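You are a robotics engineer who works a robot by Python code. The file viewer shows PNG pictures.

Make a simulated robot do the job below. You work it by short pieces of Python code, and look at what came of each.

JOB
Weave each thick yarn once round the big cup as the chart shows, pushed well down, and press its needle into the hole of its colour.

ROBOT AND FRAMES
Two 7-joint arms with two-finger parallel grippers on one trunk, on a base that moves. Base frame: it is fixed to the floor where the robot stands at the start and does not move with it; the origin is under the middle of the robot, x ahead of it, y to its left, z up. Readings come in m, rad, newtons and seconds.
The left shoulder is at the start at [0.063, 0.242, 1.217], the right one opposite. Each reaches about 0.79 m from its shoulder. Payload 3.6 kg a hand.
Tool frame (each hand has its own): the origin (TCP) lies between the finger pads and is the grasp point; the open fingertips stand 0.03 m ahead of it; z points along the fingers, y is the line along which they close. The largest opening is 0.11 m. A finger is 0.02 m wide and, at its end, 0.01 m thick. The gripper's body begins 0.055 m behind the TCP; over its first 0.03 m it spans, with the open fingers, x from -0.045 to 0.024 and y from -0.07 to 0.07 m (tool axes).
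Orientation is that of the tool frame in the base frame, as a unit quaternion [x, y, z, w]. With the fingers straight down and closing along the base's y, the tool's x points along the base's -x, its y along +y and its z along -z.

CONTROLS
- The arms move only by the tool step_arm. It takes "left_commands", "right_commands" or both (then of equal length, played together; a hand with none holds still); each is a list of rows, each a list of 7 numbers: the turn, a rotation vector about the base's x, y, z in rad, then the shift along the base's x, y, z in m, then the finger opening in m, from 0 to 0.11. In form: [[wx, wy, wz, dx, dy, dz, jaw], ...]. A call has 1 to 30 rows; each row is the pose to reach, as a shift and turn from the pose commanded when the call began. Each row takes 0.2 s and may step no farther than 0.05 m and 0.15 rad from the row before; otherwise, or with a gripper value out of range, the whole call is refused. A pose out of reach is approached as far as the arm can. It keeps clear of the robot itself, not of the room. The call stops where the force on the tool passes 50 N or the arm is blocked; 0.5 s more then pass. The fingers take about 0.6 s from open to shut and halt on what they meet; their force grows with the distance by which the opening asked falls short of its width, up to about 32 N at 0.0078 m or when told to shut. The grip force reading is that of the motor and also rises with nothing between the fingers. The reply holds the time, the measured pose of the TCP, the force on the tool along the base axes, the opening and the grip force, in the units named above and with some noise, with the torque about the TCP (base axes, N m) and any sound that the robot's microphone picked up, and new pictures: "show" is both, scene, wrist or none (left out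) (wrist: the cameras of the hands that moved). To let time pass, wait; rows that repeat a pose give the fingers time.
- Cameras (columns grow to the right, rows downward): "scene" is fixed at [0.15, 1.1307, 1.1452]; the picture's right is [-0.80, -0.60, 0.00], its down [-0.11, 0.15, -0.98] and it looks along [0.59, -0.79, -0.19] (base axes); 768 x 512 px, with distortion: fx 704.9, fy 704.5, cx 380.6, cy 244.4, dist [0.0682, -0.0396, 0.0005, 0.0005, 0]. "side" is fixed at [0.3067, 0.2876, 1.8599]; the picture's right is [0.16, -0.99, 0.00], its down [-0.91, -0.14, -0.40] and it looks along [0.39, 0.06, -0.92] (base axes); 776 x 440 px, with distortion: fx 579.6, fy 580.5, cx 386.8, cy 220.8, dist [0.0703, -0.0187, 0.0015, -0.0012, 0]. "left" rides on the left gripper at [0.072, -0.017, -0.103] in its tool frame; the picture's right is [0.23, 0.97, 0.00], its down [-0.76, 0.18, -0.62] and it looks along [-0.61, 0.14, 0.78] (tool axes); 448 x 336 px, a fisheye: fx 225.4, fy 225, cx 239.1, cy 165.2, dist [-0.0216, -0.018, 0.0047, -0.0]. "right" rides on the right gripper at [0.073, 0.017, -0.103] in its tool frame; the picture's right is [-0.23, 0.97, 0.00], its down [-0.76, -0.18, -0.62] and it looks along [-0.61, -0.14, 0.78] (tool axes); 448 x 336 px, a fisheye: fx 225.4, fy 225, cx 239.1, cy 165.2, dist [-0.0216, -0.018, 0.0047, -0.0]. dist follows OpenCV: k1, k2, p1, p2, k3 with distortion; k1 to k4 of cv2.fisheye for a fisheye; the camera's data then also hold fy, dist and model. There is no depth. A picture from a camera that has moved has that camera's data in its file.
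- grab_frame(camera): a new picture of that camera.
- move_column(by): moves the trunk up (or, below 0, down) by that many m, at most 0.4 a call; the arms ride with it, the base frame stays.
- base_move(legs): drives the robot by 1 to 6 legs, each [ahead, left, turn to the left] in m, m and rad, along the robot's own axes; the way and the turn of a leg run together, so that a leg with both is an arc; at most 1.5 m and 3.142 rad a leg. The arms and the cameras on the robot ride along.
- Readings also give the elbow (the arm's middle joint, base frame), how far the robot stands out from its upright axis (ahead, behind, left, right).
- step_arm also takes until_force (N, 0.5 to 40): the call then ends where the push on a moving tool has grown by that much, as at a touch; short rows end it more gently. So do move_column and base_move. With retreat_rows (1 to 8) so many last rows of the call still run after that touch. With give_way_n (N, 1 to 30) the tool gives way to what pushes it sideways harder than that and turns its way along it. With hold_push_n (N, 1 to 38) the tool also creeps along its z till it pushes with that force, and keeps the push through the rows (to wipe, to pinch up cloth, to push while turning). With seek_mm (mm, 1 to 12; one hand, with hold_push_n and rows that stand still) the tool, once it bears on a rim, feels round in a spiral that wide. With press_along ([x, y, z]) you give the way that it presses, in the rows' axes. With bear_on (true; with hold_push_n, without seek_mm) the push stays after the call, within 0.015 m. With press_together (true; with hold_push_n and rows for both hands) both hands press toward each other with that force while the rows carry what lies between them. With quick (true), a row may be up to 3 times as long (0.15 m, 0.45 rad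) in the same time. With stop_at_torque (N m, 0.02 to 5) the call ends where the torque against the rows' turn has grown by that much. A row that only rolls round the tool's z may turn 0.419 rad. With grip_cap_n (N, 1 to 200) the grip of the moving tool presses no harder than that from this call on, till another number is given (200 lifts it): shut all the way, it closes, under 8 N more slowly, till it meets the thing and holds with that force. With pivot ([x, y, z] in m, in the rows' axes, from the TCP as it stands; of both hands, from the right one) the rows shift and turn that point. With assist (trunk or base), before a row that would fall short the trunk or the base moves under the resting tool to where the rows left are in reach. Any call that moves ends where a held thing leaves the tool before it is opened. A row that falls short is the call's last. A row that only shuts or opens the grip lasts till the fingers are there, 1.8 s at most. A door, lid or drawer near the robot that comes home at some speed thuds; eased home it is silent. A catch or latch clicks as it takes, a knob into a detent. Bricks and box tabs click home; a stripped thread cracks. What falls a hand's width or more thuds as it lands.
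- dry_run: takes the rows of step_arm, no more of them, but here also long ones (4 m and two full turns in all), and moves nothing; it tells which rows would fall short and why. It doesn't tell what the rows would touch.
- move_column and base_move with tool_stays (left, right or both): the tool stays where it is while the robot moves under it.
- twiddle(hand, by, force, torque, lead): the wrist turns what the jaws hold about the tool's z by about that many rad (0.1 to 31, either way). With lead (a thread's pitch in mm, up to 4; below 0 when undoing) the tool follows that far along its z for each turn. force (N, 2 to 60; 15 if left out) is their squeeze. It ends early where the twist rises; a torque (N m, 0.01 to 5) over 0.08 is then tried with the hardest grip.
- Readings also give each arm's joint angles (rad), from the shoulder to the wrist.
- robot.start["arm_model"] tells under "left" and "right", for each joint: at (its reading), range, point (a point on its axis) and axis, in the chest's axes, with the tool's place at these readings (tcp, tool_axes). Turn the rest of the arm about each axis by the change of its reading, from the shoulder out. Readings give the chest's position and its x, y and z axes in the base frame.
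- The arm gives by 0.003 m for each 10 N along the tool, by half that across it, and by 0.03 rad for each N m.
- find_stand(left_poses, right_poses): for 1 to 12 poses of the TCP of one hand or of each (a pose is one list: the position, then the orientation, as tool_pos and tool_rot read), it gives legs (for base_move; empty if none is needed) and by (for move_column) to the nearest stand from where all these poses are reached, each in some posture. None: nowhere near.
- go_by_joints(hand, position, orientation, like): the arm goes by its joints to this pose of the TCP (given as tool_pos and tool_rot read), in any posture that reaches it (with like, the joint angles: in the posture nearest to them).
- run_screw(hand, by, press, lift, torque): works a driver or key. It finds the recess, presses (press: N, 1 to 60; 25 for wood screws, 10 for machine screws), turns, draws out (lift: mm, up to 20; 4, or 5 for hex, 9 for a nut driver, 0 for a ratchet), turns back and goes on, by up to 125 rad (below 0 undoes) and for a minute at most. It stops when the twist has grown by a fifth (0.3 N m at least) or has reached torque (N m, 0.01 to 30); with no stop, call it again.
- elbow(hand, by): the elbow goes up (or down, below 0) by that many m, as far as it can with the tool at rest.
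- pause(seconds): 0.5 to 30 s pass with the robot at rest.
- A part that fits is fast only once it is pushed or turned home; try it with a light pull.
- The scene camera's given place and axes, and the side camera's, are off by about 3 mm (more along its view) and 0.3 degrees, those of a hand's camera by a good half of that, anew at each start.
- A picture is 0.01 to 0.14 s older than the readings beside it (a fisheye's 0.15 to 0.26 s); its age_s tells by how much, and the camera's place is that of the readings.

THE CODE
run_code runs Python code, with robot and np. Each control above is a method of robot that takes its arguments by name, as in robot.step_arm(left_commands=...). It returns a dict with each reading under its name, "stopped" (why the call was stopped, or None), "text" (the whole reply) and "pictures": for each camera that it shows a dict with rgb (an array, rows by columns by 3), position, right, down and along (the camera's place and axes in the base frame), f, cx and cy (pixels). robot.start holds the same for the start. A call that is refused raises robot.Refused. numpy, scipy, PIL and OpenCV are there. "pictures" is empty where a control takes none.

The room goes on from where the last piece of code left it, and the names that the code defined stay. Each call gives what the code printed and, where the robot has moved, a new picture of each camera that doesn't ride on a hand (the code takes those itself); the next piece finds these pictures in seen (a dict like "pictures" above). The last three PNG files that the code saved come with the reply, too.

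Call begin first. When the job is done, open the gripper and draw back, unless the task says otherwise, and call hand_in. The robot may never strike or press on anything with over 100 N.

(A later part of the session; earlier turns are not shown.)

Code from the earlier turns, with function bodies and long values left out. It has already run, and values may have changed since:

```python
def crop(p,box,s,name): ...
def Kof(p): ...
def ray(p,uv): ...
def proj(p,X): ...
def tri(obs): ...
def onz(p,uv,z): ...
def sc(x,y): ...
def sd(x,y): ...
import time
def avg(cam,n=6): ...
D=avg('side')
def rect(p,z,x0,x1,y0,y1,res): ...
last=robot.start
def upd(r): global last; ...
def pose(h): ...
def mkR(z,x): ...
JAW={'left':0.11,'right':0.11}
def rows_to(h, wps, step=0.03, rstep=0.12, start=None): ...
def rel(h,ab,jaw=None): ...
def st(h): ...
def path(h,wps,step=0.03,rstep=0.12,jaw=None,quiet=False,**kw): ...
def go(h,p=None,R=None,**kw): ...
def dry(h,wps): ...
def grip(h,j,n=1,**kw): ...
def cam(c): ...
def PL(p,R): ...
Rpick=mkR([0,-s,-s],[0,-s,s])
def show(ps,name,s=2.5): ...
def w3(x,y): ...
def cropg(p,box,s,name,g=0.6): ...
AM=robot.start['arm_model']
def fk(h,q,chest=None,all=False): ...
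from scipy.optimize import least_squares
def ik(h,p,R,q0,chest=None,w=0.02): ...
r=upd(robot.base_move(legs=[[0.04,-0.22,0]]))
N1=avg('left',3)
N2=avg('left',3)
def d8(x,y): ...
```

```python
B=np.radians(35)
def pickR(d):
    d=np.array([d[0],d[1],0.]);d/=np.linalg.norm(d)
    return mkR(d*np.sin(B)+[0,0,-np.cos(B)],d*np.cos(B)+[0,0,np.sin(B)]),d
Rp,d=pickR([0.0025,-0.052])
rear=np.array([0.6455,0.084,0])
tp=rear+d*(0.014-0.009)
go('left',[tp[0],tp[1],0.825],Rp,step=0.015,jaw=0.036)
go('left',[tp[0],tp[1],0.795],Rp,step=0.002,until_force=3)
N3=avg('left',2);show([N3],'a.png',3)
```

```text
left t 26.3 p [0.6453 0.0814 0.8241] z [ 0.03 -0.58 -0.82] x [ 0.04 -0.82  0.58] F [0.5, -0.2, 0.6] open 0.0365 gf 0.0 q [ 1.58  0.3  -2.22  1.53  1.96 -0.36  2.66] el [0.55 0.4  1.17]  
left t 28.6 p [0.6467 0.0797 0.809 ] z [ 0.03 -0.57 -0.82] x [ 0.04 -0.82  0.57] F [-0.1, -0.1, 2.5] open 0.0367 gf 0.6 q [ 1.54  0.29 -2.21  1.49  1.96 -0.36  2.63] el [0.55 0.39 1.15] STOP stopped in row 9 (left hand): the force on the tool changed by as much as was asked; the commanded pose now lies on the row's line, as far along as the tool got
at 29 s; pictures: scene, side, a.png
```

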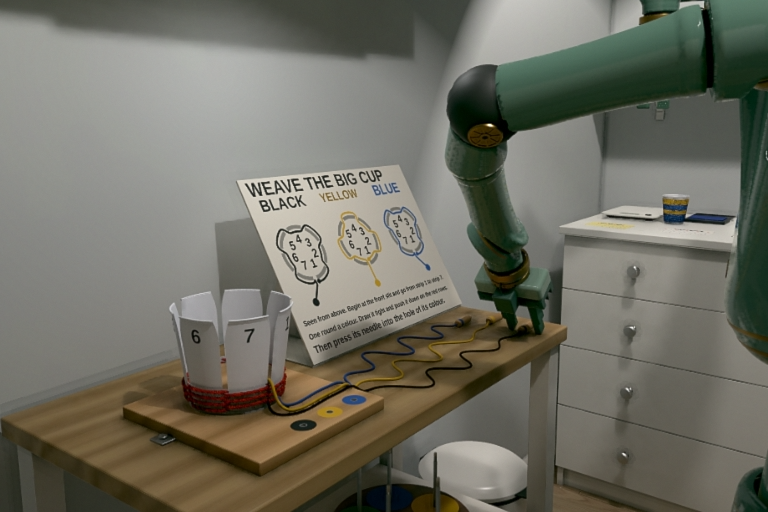

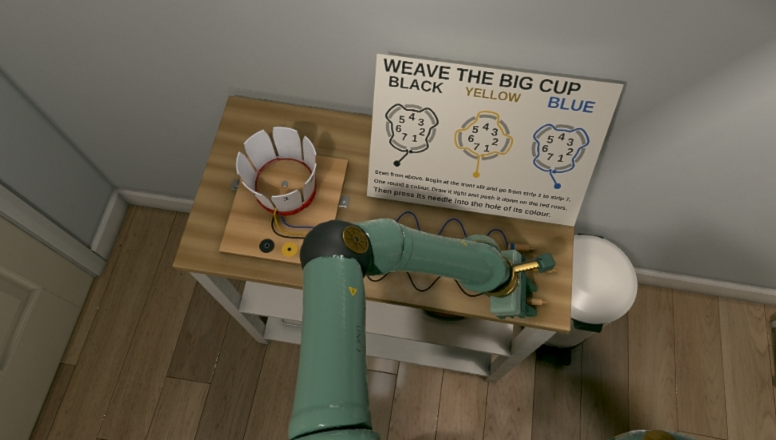

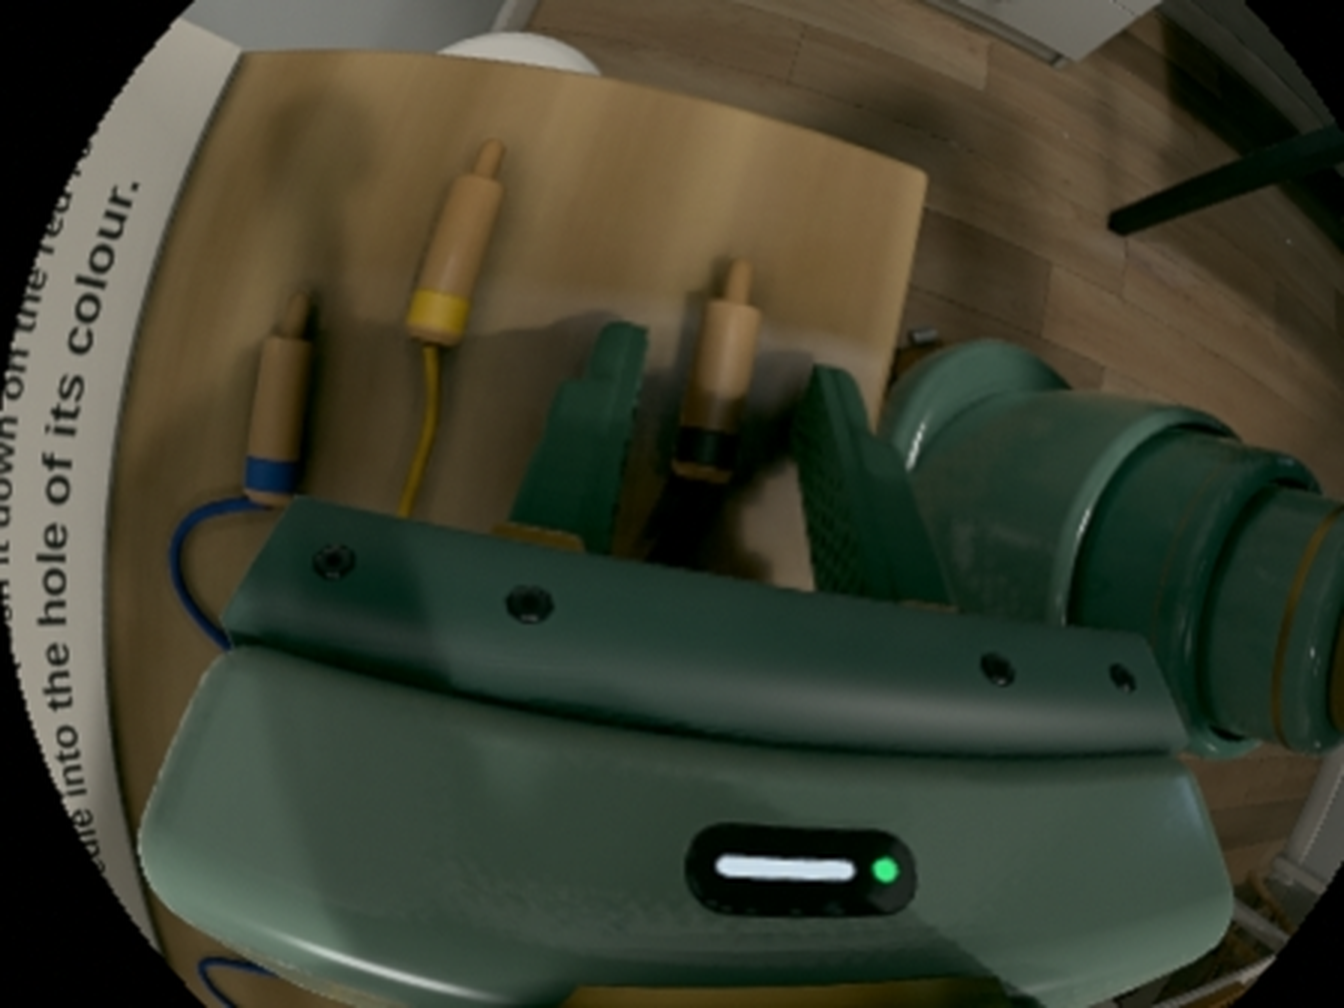

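```python
ZTAB=0.779
print(onz(N3,w3(742,258),.786),onz(N3,w3(700,474),.786),onz(N3,w3(734,308),.786))
p,R=pose('left')
go('left',p+[0,0,0.0008])
grip('left',0.02,2)
grip('left',0.0,3)
G0=avg('left',2)
go('left',pose('left')[0]+[0,0,0.04],step=0.01)
G1=avg('left',2)
show([G0,G1],'a.png',2)
```

```text
[0.6471 0.0329 0.786 ] [0.6447 0.0838 0.786 ] [0.6461 0.0452 0.786 ]
left t 29.1 p [0.6444 0.0802 0.8108] z [ 0.03 -0.58 -0.82] x [ 0.04 -0.82  0.58] F [-0.8, 0.3, 0.0] open 0.0364 gf 0.1 q [ 1.54  0.29 -2.22  1.5   1.96 -0.35  2.64] el [0.55 0.39 1.15]  
left t 29.9 p [0.6461 0.0796 0.813 ] z [ 0.03 -0.58 -0.82] x [ 0.04 -0.82  0.58] F [0.7, 0.1, 0.2] open 0.0205 gf 0.0 q [ 1.54  0.29 -2.21  1.5   1.96 -0.36  2.64] el [0.55 0.39 1.16]  
left t 30.9 p [0.6465 0.0795 0.8125] z [ 0.03 -0.58 -0.82] x [ 0.04 -0.82  0.58] F [-0.2, 0.5, 0.1] open 0.0126 gf 32.2 q [ 1.54  0.29 -2.21  1.49  1.96 -0.36  2.64] el [0.55 0.39 1.15]  
left t 32.3 p [0.646  0.0812 0.8513] z [ 0.03 -0.57 -0.82] x [ 0.04 -0.82  0.57] F [0.2, -0.2, 0.0] open 0.0126 gf 31.7 q [ 1.65  0.32 -2.23  1.6   1.96 -0.38  2.72] el [0.56 0.4  1.19]
at 32 s; pictures: scene, side, a.png
```

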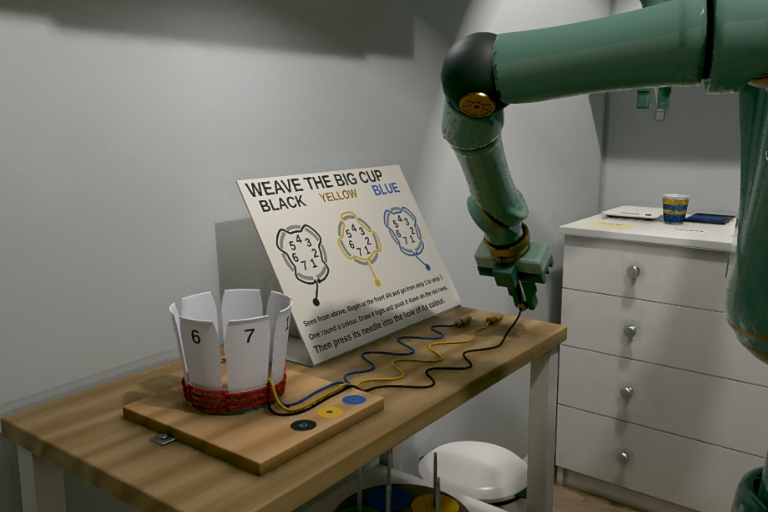

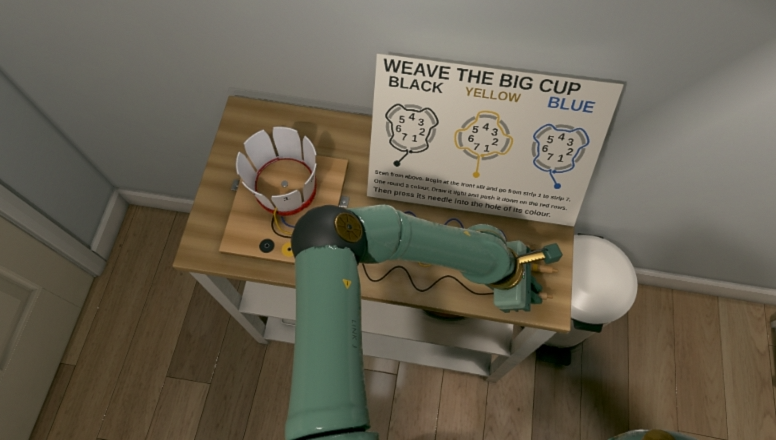

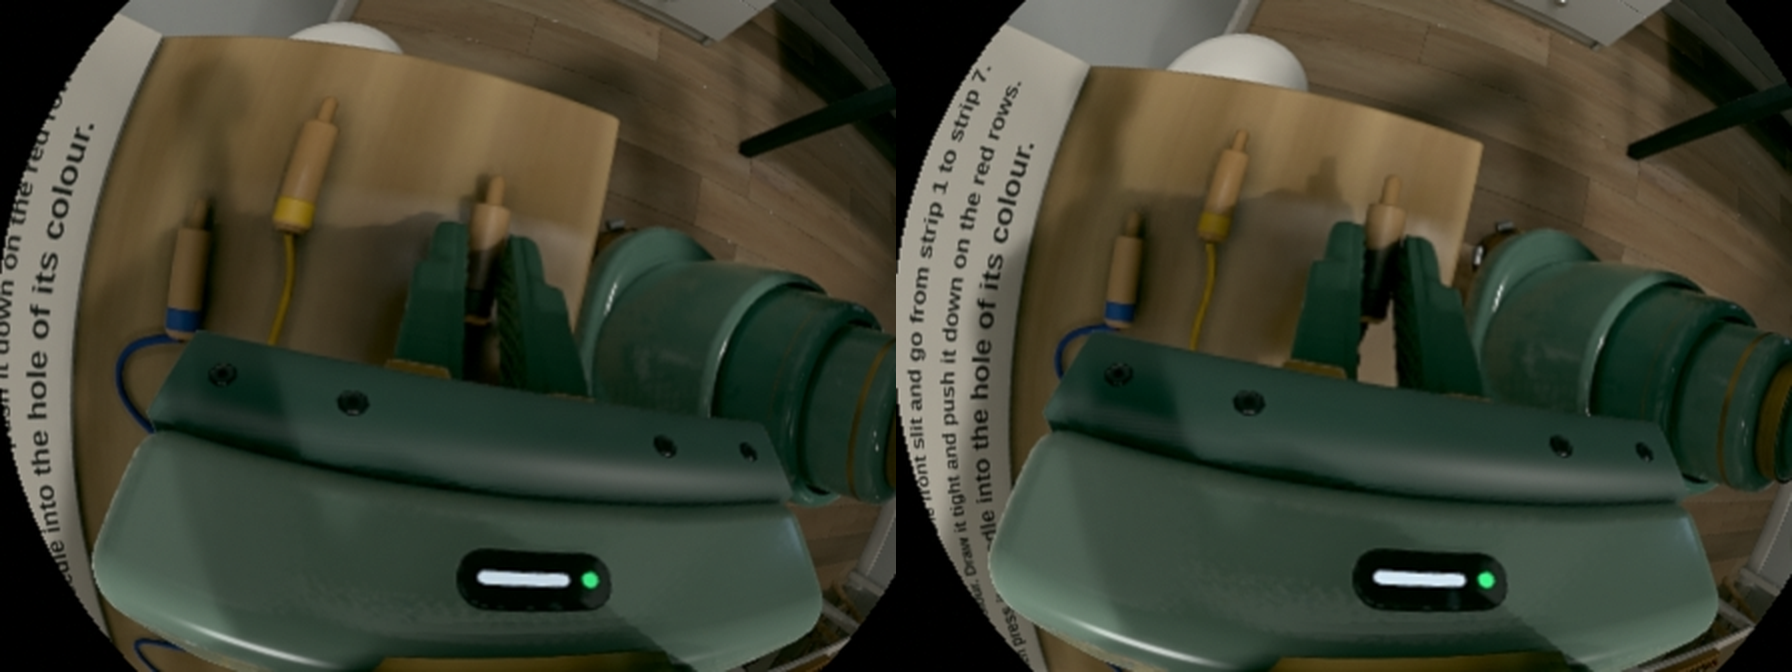

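```python
def nudge(h,dp,n=1,hold=0,**kw):
    rows=[[0,0,0]+list(np.array(dp)*i/n)+[JAW[h]] for i in range(1,n+1)]
    rows+=[rows[-1]]*hold
    upd(robot.step_arm(**{h+'_commands':rows},**kw)); st(h); return last
go('left',[0.6462,0.0797,0.818],step=0.01)
nudge('left',[0,0,-0.008],8,until_force=2)
grip('left',0.022,2)
nudge('left',[0,0,-0.006],8,until_force=1.5)
grip('left',0.022,3)
```

```text
left t 33.6 p [0.6472 0.0796 0.8187] z [ 0.03 -0.57 -0.82] x [ 0.04 -0.82  0.57] F [0.1, -0.2, -0.6] open 0.0126 gf 32.6 q [ 1.55  0.3  -2.2   1.5   1.96 -0.37  2.65] el [0.55 0.39 1.16]  
left t 36.0 p [0.6456 0.0786 0.8121] z [ 0.03 -0.57 -0.82] x [ 0.04 -0.82  0.57] F [0.6, -1.0, 1.1] open 0.0126 gf 31.5 q [ 1.53  0.29 -2.2   1.49  1.96 -0.36  2.65] el [0.55 0.39 1.15] STOP stopped in row 8 (left hand): the force on the tool changed by as much as was asked; the commanded pose now lies on the row's line, as far along as the tool got
left t 36.8 p [0.6452 0.0785 0.8124] z [ 0.03 -0.57 -0.82] x [ 0.04 -0.82  0.57] F [-0.1, -0.8, 0.6] open 0.0218 gf 0.0 q [ 1.54  0.29 -2.21  1.49  1.95 -0.36  2.65] el [0.55 0.39 1.15]  
left t 37.8 p [0.6457 0.0785 0.8117] z [ 0.03 -0.57 -0.82] x [ 0.04 -0.82  0.57] F [0.3, 0.4, 2.6] open 0.0218 gf 0.2 q [ 1.53  0.29 -2.2   1.49  1.96 -0.37  2.64] el [0.55 0.39 1.15] STOP stopped in row 3 (left hand): the force on the tool changed by as much as was asked; the commanded pose now lies on the row's line, as far along as the tool got
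left t 38.5 p [0.6455 0.0784 0.8117] z [ 0.03 -0.57 -0.82] x [ 0.04 -0.82  0.57] F [1.8, 0.7, 1.7] open 0.0214 gf 0.1 q [ 1.53  0.29 -2.2   1.49  1.95 -0.36  2.65] el [0.55 0.39 1.15]
at 39 s; pictures: scene, side
```

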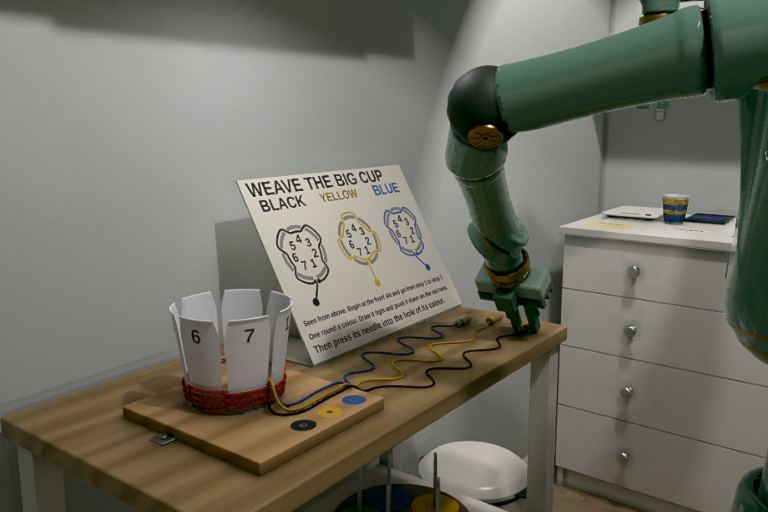

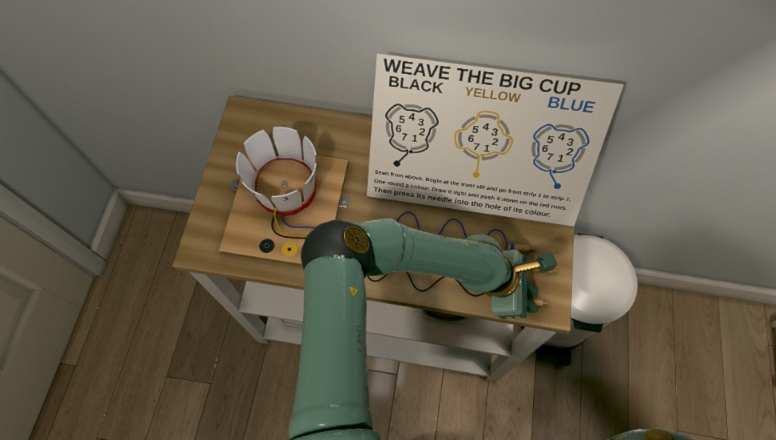

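```python
nudge('left',[0,0,-0.001],1,hold=3)
nudge('left',[0,0,-0.001],1,hold=3)
G=avg('left',2);cropg(G,(180,70,310,200),8,'a.png',0.6)
crop(avg('scene',3),(480,290,560,350),12,'b.png')
```

```text
left t 39.4 p [0.6455 0.0784 0.8117] z [ 0.03 -0.57 -0.82] x [ 0.04 -0.82  0.57] F [0.0, 1.3, 4.1] open 0.0217 gf 0.2 q [ 1.53  0.29 -2.2   1.49  1.96 -0.37  2.64] el [0.55 0.39 1.15]  
left t 40.3 p [0.6455 0.0784 0.8117] z [ 0.03 -0.58 -0.82] x [ 0.04 -0.82  0.58] F [-0.4, 1.4, 6.8] open 0.0217 gf 0.0 q [ 1.53  0.29 -2.2   1.48  1.96 -0.37  2.64] el [0.55 0.39 1.15]
at 40 s; pictures: scene, side, a.png, b.png
```

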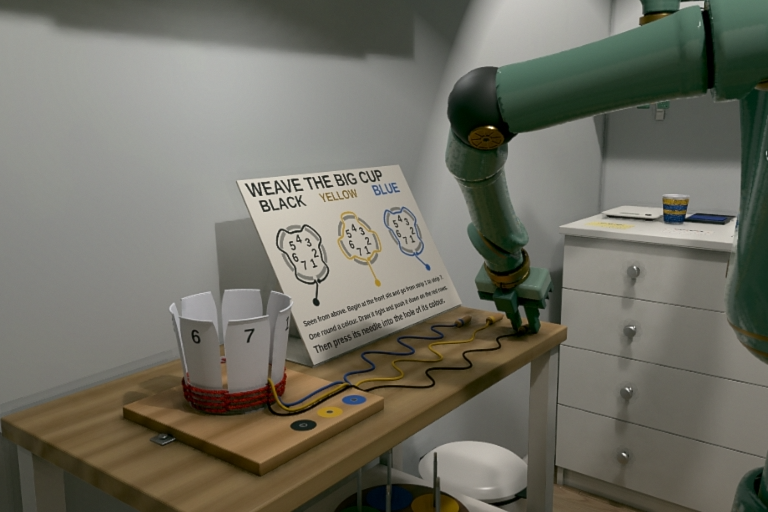

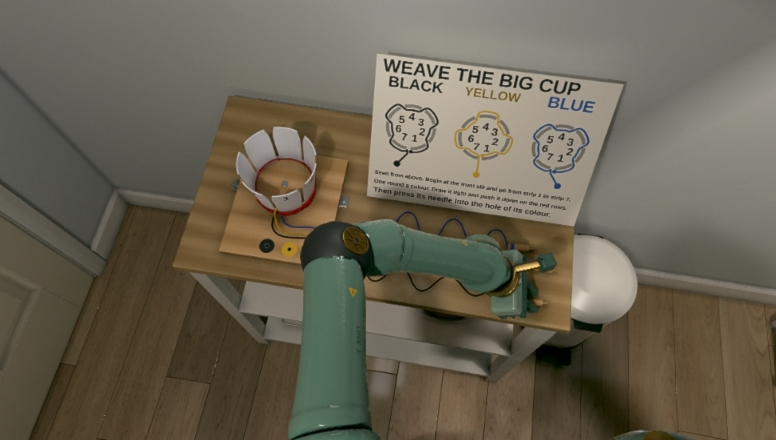

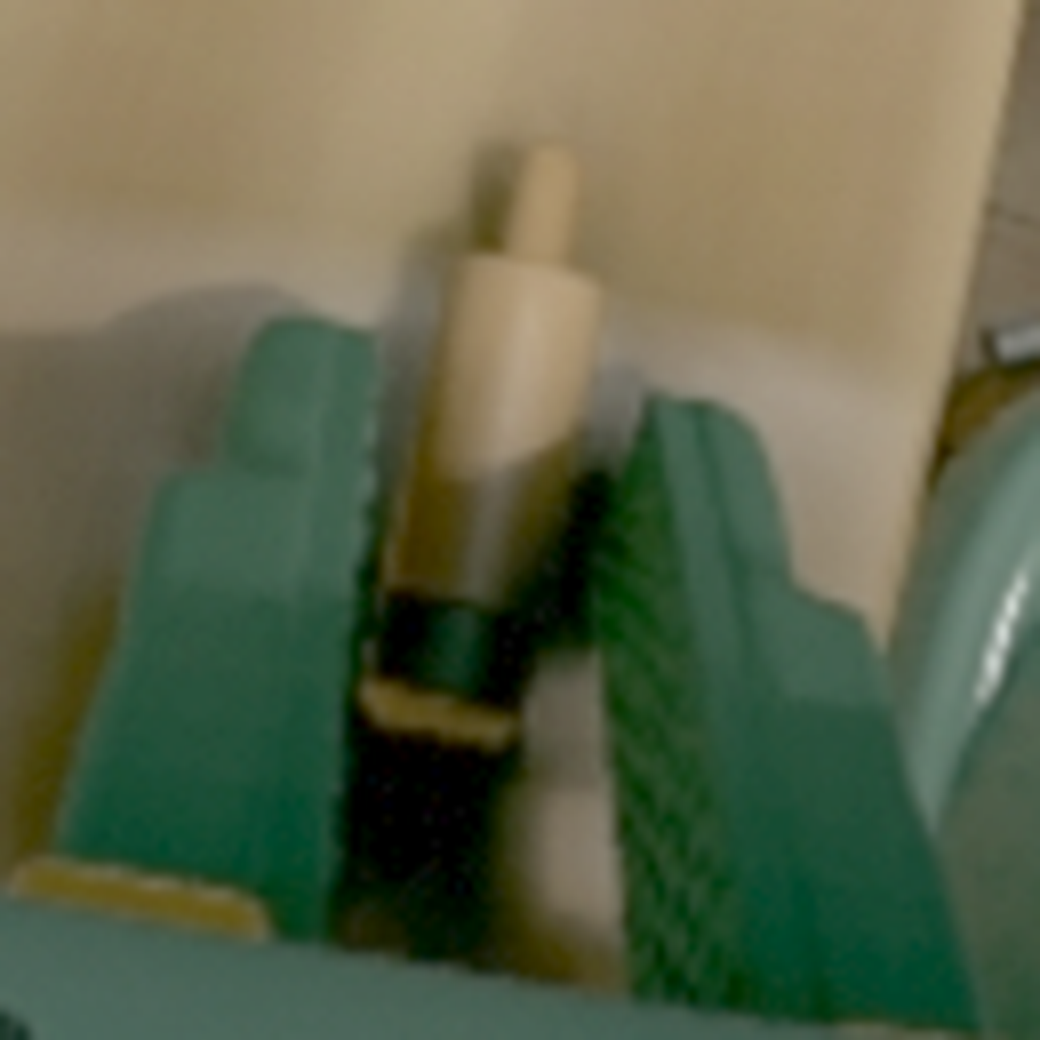

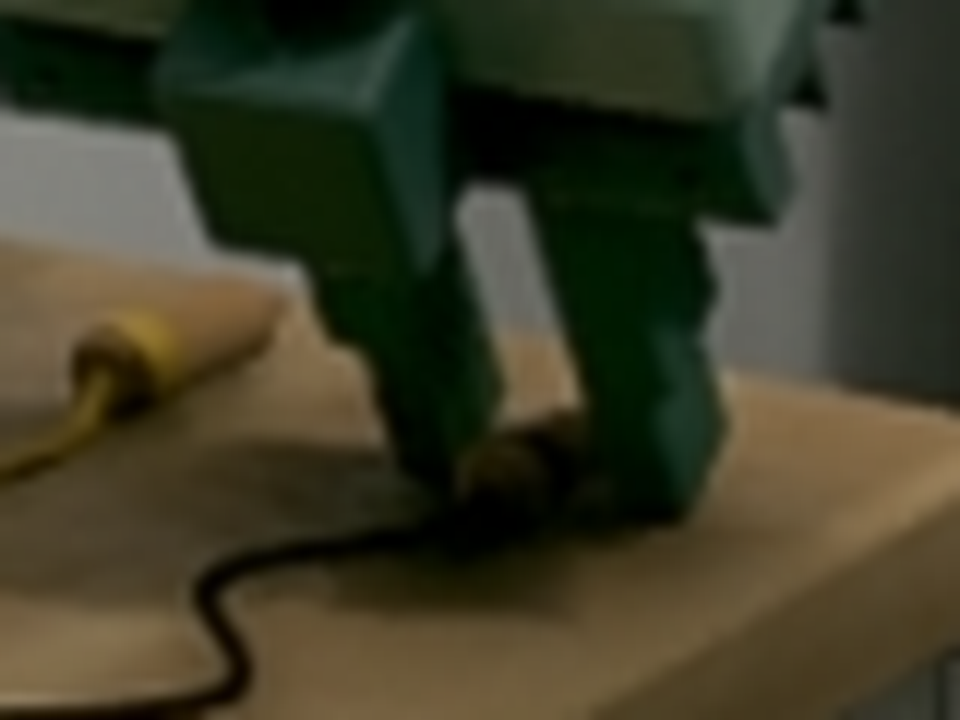

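```python
nudge('left',[0,0,-0.0+0.0026],1,hold=2)
grip('left',0.0,3)
G0=avg('left',3)
p,R=pose('left')
tipW=onz(G0,(496/2,175/2),0.788)
nudge('left',[0,0,0.05],4)
G1=avg('left',3)
cropg(G0,(180,70,310,200),8,'a.png',0.6)
cropg(G1,(180,70,310,200),8,'b.png',0.6)
pG,RG=p,R
```

```text
left t 41.0 p [0.6457 0.0778 0.8114] z [ 0.03 -0.57 -0.82] x [ 0.04 -0.82  0.57] F [0.0, 0.3, -0.6] open 0.0218 gf 0.1 q [ 1.53  0.29 -2.2   1.49  1.95 -0.36  2.65] el [0.55 0.39 1.15]  
left t 42.0 p [0.6462 0.0789 0.8114] z [ 0.03 -0.57 -0.82] x [ 0.04 -0.82  0.57] F [-0.7, -0.6, 0.8] open 0.0131 gf 32.0 q [ 1.53  0.29 -2.2   1.49  1.96 -0.37  2.65] el [0.55 0.39 1.15]  
left t 43.2 p [0.6456 0.0785 0.8628] z [ 0.03 -0.57 -0.82] x [ 0.04 -0.82  0.57] F [0.1, 0.7, -0.3] open 0.0131 gf 32.3 q [ 1.67  0.32 -2.22  1.62  1.96 -0.39  2.75] el [0.55 0.4  1.19]
at 43 s; pictures: scene, side, a.png, b.png
```

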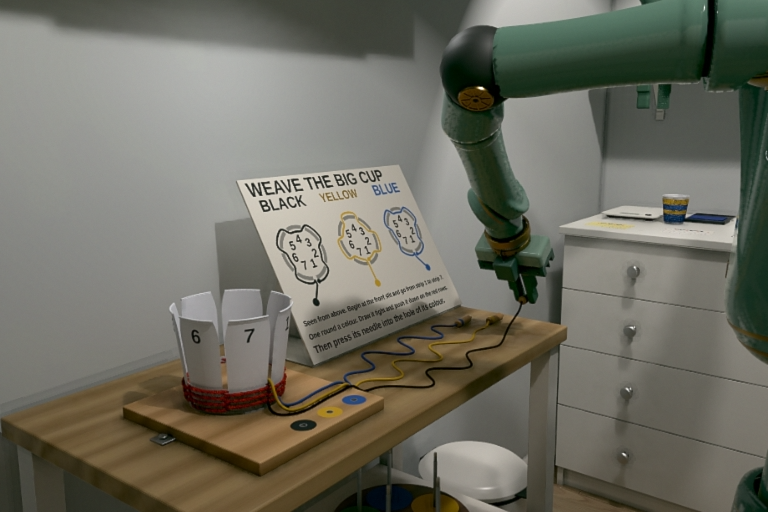

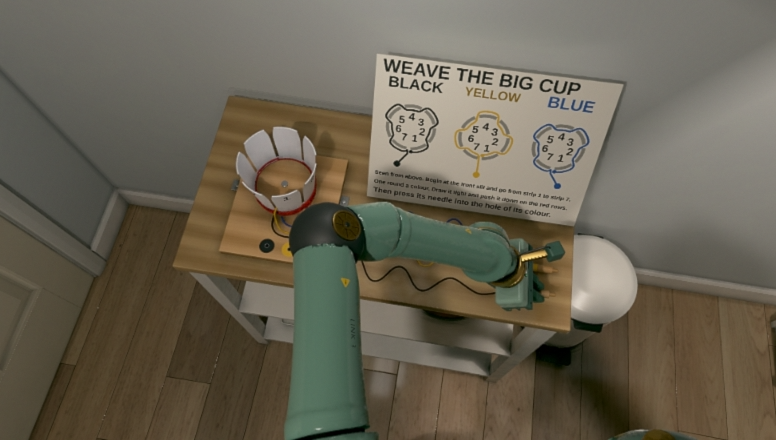

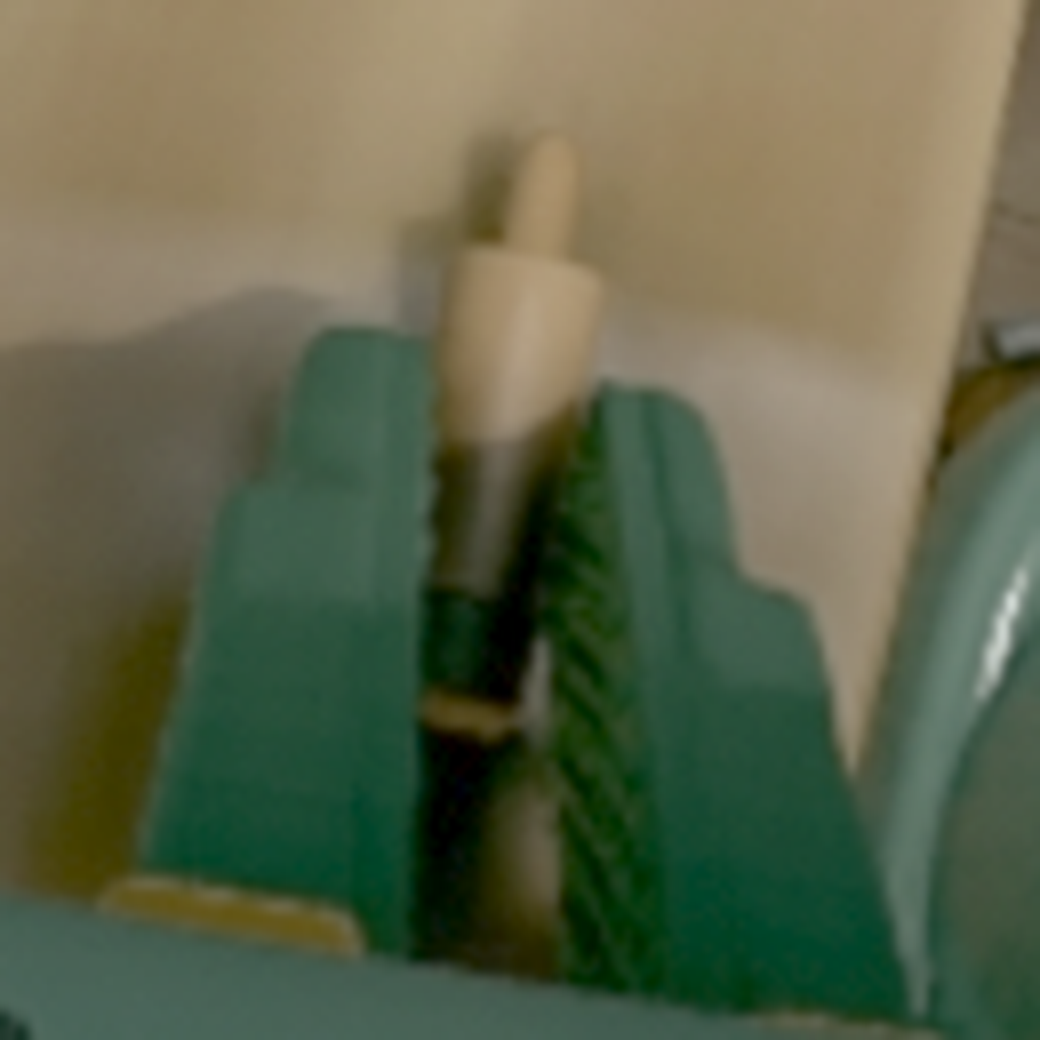

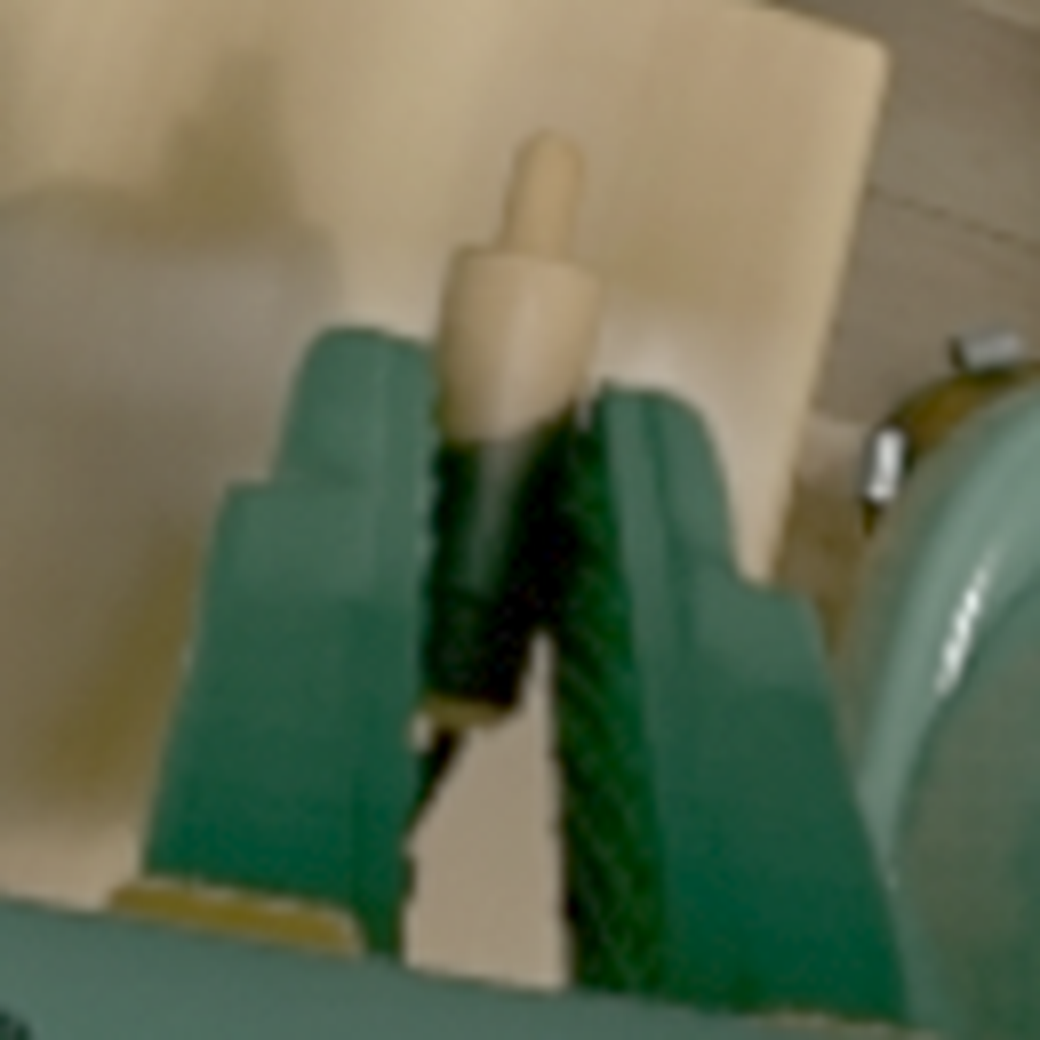

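```python
def c8(x,y): return (180+(x+.5)/8-.5,70+(y+.5)/8-.5)
def in_tool(G,p,R,uv):
    o=R.inv().apply(G['position']-p); d=R.inv().apply(ray(G,uv)); return o+d*(-o[1]/d[1])
tipT=RG.inv().apply(onz(G0,c8(552,130),0.7875)-pG); rearT=RG.inv().apply(onz(G0,c8(462,722),0.7875)-pG)
print(tipT,rearT,np.linalg.norm(tipT-rearT),in_tool(G0,pG,RG,c8(552,130)))
Rw=mkR([0.94,0,-0.34],[0,0,1])
def yawR(a,pitch): 
    a=np.radians(a);pitch=np.radians(pitch)
    return mkR([np.cos(a)*np.cos(pitch),np.sin(a)*np.cos(pitch),-np.sin(pitch)],[0,0,1])
W=[([0.645,0.12,1.0],yawR(-87,45)),([0.645,0.18,1.15],yawR(-60,30)),([0.66,0.25,1.28],yawR(-30,20))]
dry('left',W)
```

```text
[0.0265 0.0011 0.0478] [-0.0161  0.0029  0.0179] 0.05200298086093009 [0.0292 0.     0.0389]
6 left hand would fall short: row 5, 6 (row 5: joint 3, 5 at its end (1 is at the shoulder); short by 0.062 m and 0.244 rad; another posture of the arm reaches the last pose; with assist the robot looks for a place from which the rows are in reach)
at 43 s; pictures: scene, side
```

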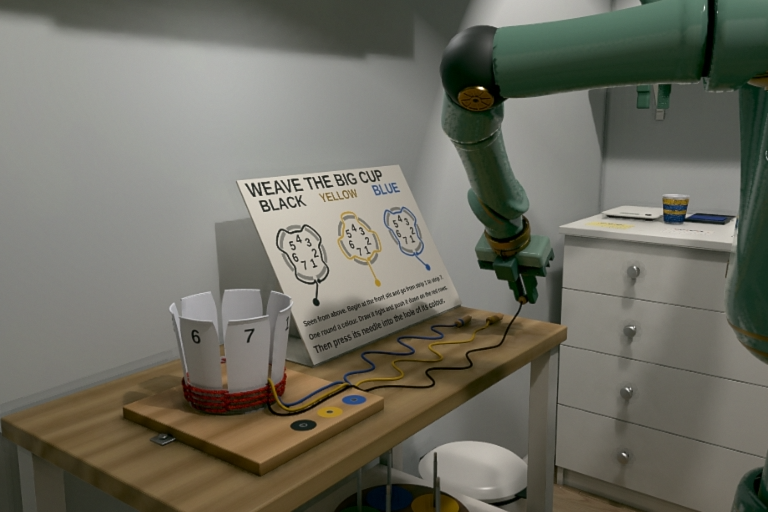

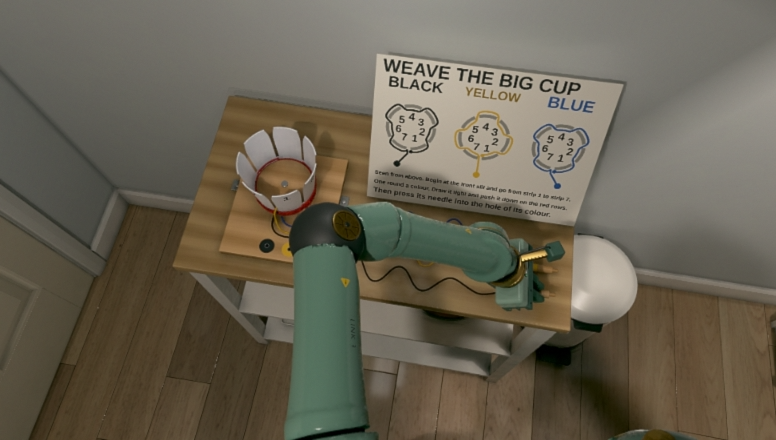

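```python
def needR(d,u):
    # d: needle tip direction; u: approach direction (made square to d)
    d=np.array(d,float);d/=np.linalg.norm(d);u=np.array(u,float);u=u-d*(u@d);u/=np.linalg.norm(u)
    return mkR(d*np.sin(B)+u*np.cos(B),d*np.cos(B)-u*np.sin(B))
ca=np.array(last['chest axes']);cp=np.array(last['chest position']);print(cp,ca)
def ikc(h,p,R,q0,chest):
    rg=np.array(AM[h]['range']);lo=rg[:,0];hi=rg[:,1];mid=(lo+hi)/2;hw=(hi-lo)/2
    q0=np.clip(q0,lo+1e-2,hi-1e-2)
    def f(q):
        P,Q=fk(h,q,chest);return np.r_[(P-p)*20,(Q*R.inv()).as_rotvec()*4,0.1*((q-mid)/hw)**3]
    r=least_squares(f,q0,bounds=(lo,hi),max_nfev=60);return r.x,np.linalg.norm(r.fun[:6]),np.min(hw-abs(r.x-mid))
chest=(np.array([0.24,0.35,1.32]),ca)
q0=np.array([0.93,0.88,-0.86,1.97,1.32,-1.76,1.4])
for name,R in [('tipR fwd',needR([0,-1,0],[1,0,0])),('tipR 45',needR([0,-1,0],[1,0,-1])),('tipR down',needR([0,-1,0],[0,0,-1])),('tipL fwd',needR([0,1,0],[1,0,0])),('tipL 45',needR([0,1,0],[1,0,-1])),('tipRback',needR([-.6,-.8,0],[.8,-.6,-0.3])),('camup',Rw)]:
    print(name)
    for p in [[0.75,0.5,1.45],[0.9,0.57,1.28],[0.72,0.62,1.05]]:
        q,e,m=ikc('left',np.array(p),R,q0 if name!='camup' else q0*[1,1,1,1,1,1,-1],chest);print('   ',q.round(2),round(e,3),round(m,2))
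```

```text
[0.2333 0.0827 1.2183] [[ 0.9927  0.0001 -0.1206]
 [-0.0001  1.      0.0002]
 [ 0.1206 -0.0001  0.9927]]
tipR fwd
    [ 1.12  0.37 -0.21  2.06  1.23 -1.48  2.2 ] 0.001 0.46
    [ 0.97  0.49 -0.35  1.41  1.5  -0.72  1.23] 0.0 0.89
    [ 0.09  0.31  0.16  1.76  1.89 -0.85  0.52] 0.001 0.71
tipR 45
    [ 2.11  0.81 -1.36  1.64  2.14 -1.3   2.63] 0.002 0.38
    [ 1.4   0.5  -0.62  1.1   1.75 -1.48  2.06] 0.001 0.9
    [ 0.44  0.97 -0.45  1.85  1.59 -0.89  1.89] 0.001 0.66
tipR down
    [ 2.11  0.49 -1.34  0.98  2.86 -2.09  3.  ] 0.306 0.0
    [ 1.8   0.19 -0.59  0.2   1.94 -2.1   2.38] 0.795 0.17
    [ 1.18  0.92 -1.15  1.42  2.3  -1.54  2.36] 0.001 0.57
tipL fwd
    [ 1.26 -0.08 -0.6   1.83  0.02 -2.31 -0.22] 0.002 0.32
    [ 1.2   0.24 -0.88  1.36 -0.05 -1.73  0.15] 0.0 0.64
    [ 0.32  0.39 -0.68  1.82 -0.63 -1.6   0.32] 0.0 0.69
tipL 45
    [ 2.46  0.23 -1.86  1.42  2.24 -2.34  0.48] 0.003 0.51
    [ 1.77  0.25 -1.45  1.03  1.28 -2.03  0.02] 0.001 0.65
    [ 1.35  0.7  -1.68  1.92  1.21 -2.3   0.78] 0.002 0.56
tipRback
    [ 1.4   0.52 -0.36  1.5   2.25 -1.65  1.82] 0.001 0.61
    [ 1.59  0.2   0.48  0.25  1.52 -1.96  0.93] 0.065 0.22
    [ 0.48  0.45  0.1   1.34  2.28 -1.84  0.96] 0.001 0.58
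camup
    [ 2.02  0.67 -1.29  1.97  1.43 -1.87 -1.33] 0.001 0.54
    [ 1.55  0.69 -1.27  1.58  0.78 -1.2  -1.74] 0.0 0.93
    [ 0.62  1.01 -1.02  2.1   0.02 -1.14 -1.38] 0.001 0.41
at 43 s; pictures: none, as the robot has not moved
```

```python
tipT=np.array([0.0265,0,0.047]);rearT=np.array([-0.0161,0,0.0172])
def Rr(a): # a deg below level
    a=np.radians(a);return needR([0,-1,0],[np.cos(a),0,-np.sin(a)])
W=[([0.645,0.12,1.0],Rr(60)),([0.65,0.18,1.15],Rr(30)),([0.68,0.27,1.28],Rr(5))]
dry('left',W)
```

```text
6 every row is in reach
at 43 s; pictures: scene, side
```

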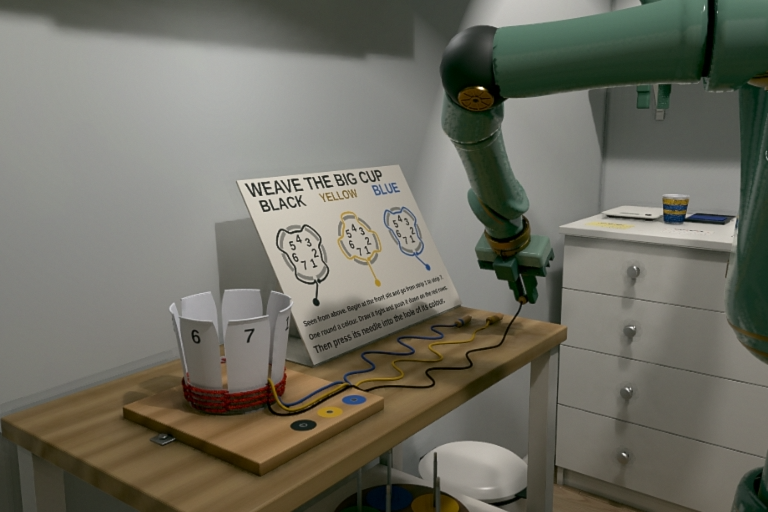

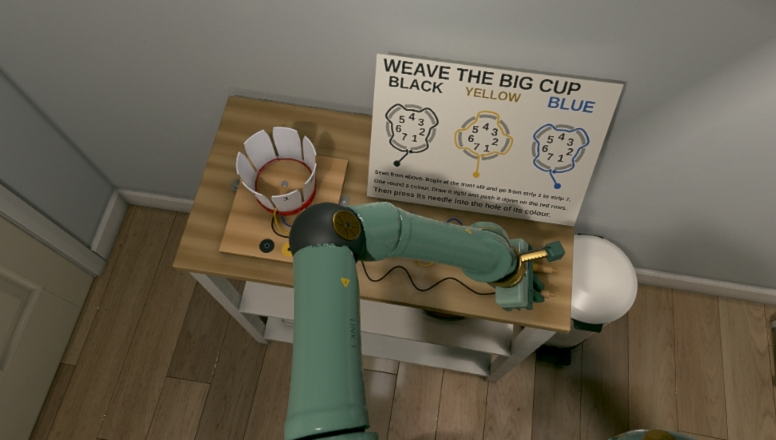

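```python
t=time.time()
path('left',W,step=0.018,rstep=0.08)
print(time.time()-t)
```

```text
left t 50.9 p [0.6812 0.2698 1.2782] z [ 0.82 -0.57 -0.07] x [-0.57 -0.82  0.04] F [0.6, 0.7, 0.0] open 0.0131 gf 31.9 q [ 0.83  0.32  0.05  2.34  1.4  -1.74  2.25] el [0.47 0.43 1.01]  
9.908442974090576
at 51 s; pictures: scene, side
```

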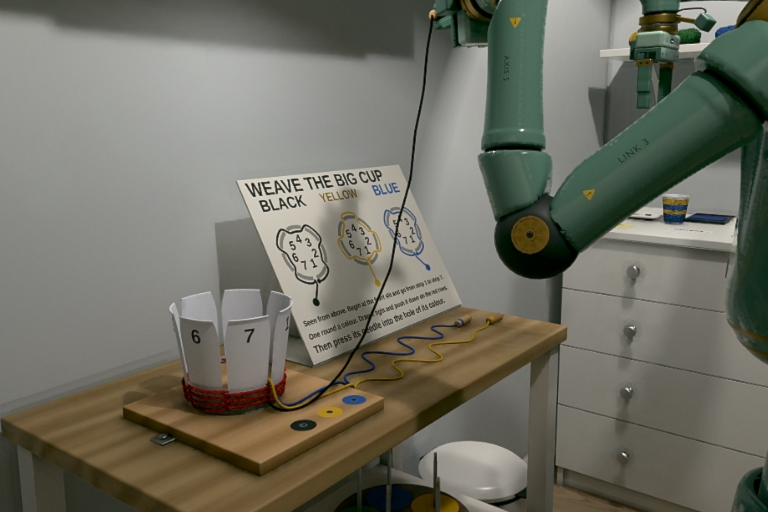

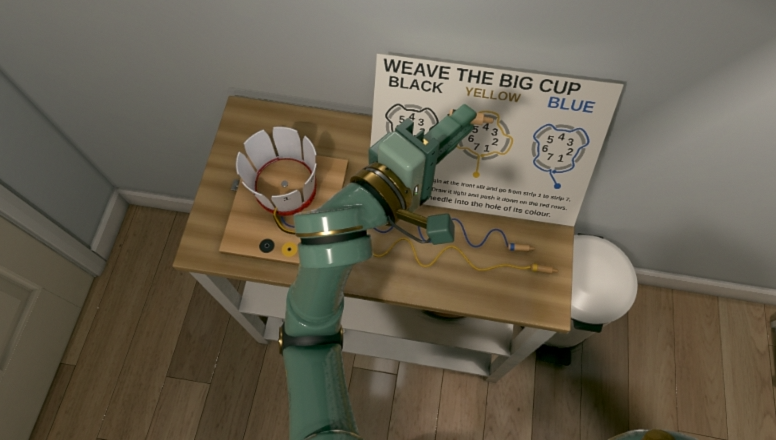

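```python
r=upd(robot.base_move(legs=[[0.0,0.13,0]]));print(r['robot x, y, heading'],r['stopped'])
r=upd(robot.move_column(by=0.1));st('left')
r=upd(robot.base_move(legs=[[0.0,0.14,0]]));print(r['robot x, y, heading'],r['stopped'])
st('left');st('right');print(last['stands out'],last['chest position'],last['chest axes'])
```

```text
[0.1861, 0.2155, 0.002] None
left t 55.6 p [0.6812 0.3993 1.3776] z [ 0.82 -0.57 -0.07] x [-0.57 -0.82  0.05] F [0.6, 0.3, 0.2] open 0.0131 gf 31.8 q [ 0.86  0.8  -0.3   2.26  1.25 -1.16  2.33] el [0.41 0.67 1.18]  
[0.1897, 0.3499, -0.003] None
left t 57.9 p [0.6807 0.5348 1.378 ] z [ 0.82 -0.57 -0.07] x [-0.57 -0.82  0.05] F [0.1, -0.8, 0.3] open 0.0131 gf 31.8 q [ 0.86  0.8  -0.3   2.26  1.25 -1.16  2.33] el [0.41 0.81 1.18]  
right t 57.9 p [0.5515 0.0161 1.2836] z [ 0.02 -0.   -1.  ] x [-1.    0.   -0.02] F [0.4, -0.6, 0.3] open 0.1099 gf 0.0 q [ 2.87  1.01 -2.56  2.03 -1.6   1.8  -3.01] el [ 0.31 -0.15  1.48]  
[0.523, 0.328, 0.536, 0.578] [0.2095, 0.3511, 1.3183] [[0.9984, -0.0029, -0.0558], [0.0029, 1.0, 0.0007], [0.0558, -0.0008, 0.9984]]
at 58 s; pictures: scene, side
```

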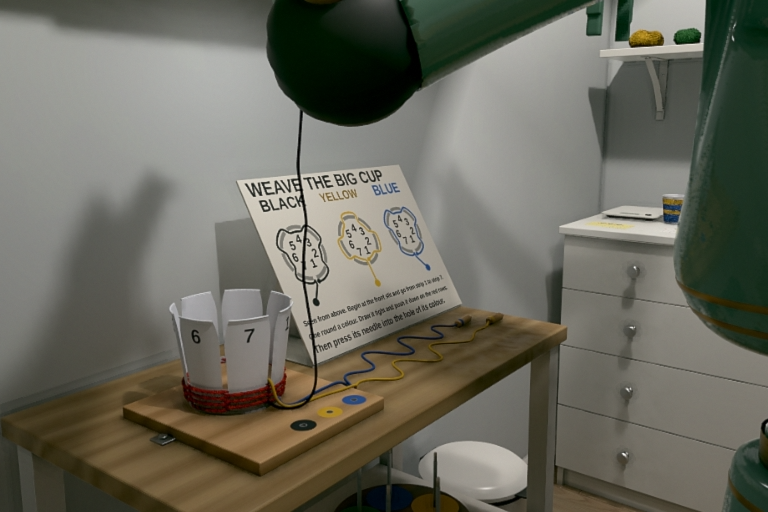

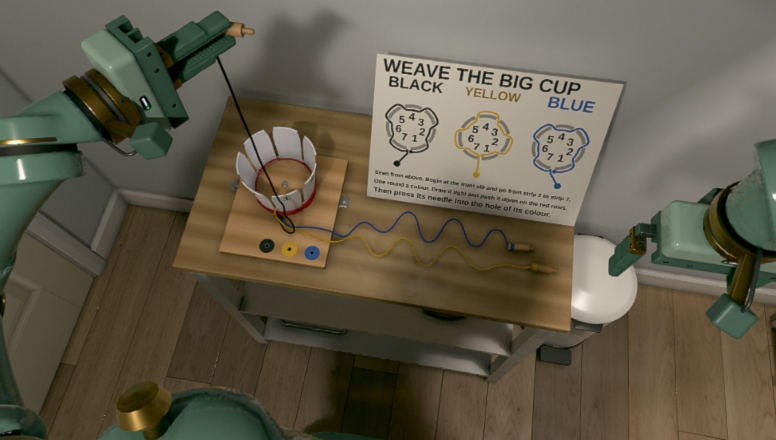

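```python
chest=(np.array(last['chest position']),np.array(last['chest axes']))
def iks(h,p,R,n=12,chest=None,seed=0):
    rs=np.random.RandomState(seed);rg=np.array(AM[h]['range']);out=[]
    for i in range(n):
        q,e,m=ikc(h,np.array(p),R,rs.uniform(rg[:,0],rg[:,1])*0.8,chest)
        if e<0.01 and not any(np.abs(q-o[0]).max()<0.3 for o in out): out.append((q,m))
    for q,m in sorted(out,key=lambda o:-o[1]): print('   ',q.round(2),round(m,2),fk(h,q,chest,all=True)[3].round(2))
    return out
zc=np.array([0.35,0.75,-0.55])
for nm,xx in [('cam up',[0,0,1]),('cam down',[0,0,-1])]:
    print(nm);iks('right',[0.72,0.38,1.0],mkR(zc,xx),chest=chest)
ch2=(np.array([0.26,0.5,1.22]),ca)
for p in [[0.8,0.51,0.87],[0.86,0.57,0.87],[0.8,0.64,0.87]]:
  for xx in [[-1,0,0],[0,-1,0],[0,1,0]]:
    print(p,xx);iks('right',p,mkR([0,0,-1],xx),8,chest=ch2)
```

```text
cam up
    [ 1.11  0.42 -1.49  1.43 -1.93  0.47 -0.37] 0.82 [0.49 0.01 1.17]
    [ 1.51  0.33 -2.11  1.43 -0.54 -0.01 -1.06] 0.45 [0.53 0.03 1.27]
    [ 1.51  0.33 -2.12  1.43  2.28  0.01  2.4 ] 0.45 [0.53 0.03 1.27]
cam down
    [ 0.85  0.34 -1.07  1.43  1.38 -0.78 -0.22] 0.74 [0.45 0.03 1.11]
    [ 0.77  0.3  -0.94  1.43 -2.25  0.88  2.43] 0.57 [0.44 0.04 1.1 ]
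    [ 1.5   0.33 -2.1   1.43 -2.31  0.01 -2.45] 0.47 [0.53 0.03 1.26]
[0.8, 0.51, 0.87] [-1, 0, 0]
[0.8, 0.51, 0.87] [0, -1, 0]
[0.8, 0.51, 0.87] [0, 1, 0]
[0.86, 0.57, 0.87] [-1, 0, 0]
[0.86, 0.57, 0.87] [0, -1, 0]
[0.86, 0.57, 0.87] [0, 1, 0]
[0.8, 0.64, 0.87] [-1, 0, 0]
[0.8, 0.64, 0.87] [0, -1, 0]
[0.8, 0.64, 0.87] [0, 1, 0]
at 58 s; pictures: none, as the robot has not moved
```

```python
Rc=mkR(zc,[0,0,1])
q,e,m=ikc('right',np.array([0.6,0.15,1.18]),Rc,np.array([1.11,0.42,-1.49,1.43,-1.93,0.47,-0.37]),chest);print(q,e,m)
r=upd(robot.go_by_joints(hand='right',position=[0.6,0.15,1.18],orientation=list(Rc.as_quat()),like=list(q)));st('right')
go('right',[0.73,0.37,1.0],Rc,jaw=0.11)
Q=avg('right',2);show([Q],'a.png',3)
```

```text
[ 1.0461  1.3264 -1.0412  2.2055 -1.5201  0.8095 -0.6858] 0.0017283053036864547 0.3077598365847707
right t 62.7 p [0.6003 0.1502 1.18  ] z [ 0.35  0.75 -0.56] x [0.24 0.5  0.83] F [-0.3, -0.1, -0.1] open 0.1099 gf 0.0 q [ 1.03  1.33 -1.02  2.21 -1.53  0.82 -0.68] el [ 0.32 -0.19  1.27]  
right t 65.6 p [0.7292 0.3686 0.9982] z [ 0.35  0.76 -0.55] x [0.23 0.5  0.84] F [0.1, -0.8, 1.1] open 0.1099 gf 0.0 q [ 0.97  0.4  -1.26  1.4  -1.96  0.63 -0.59] el [0.47 0.01 1.14]
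at 66 s; pictures: scene, side, a.png
```

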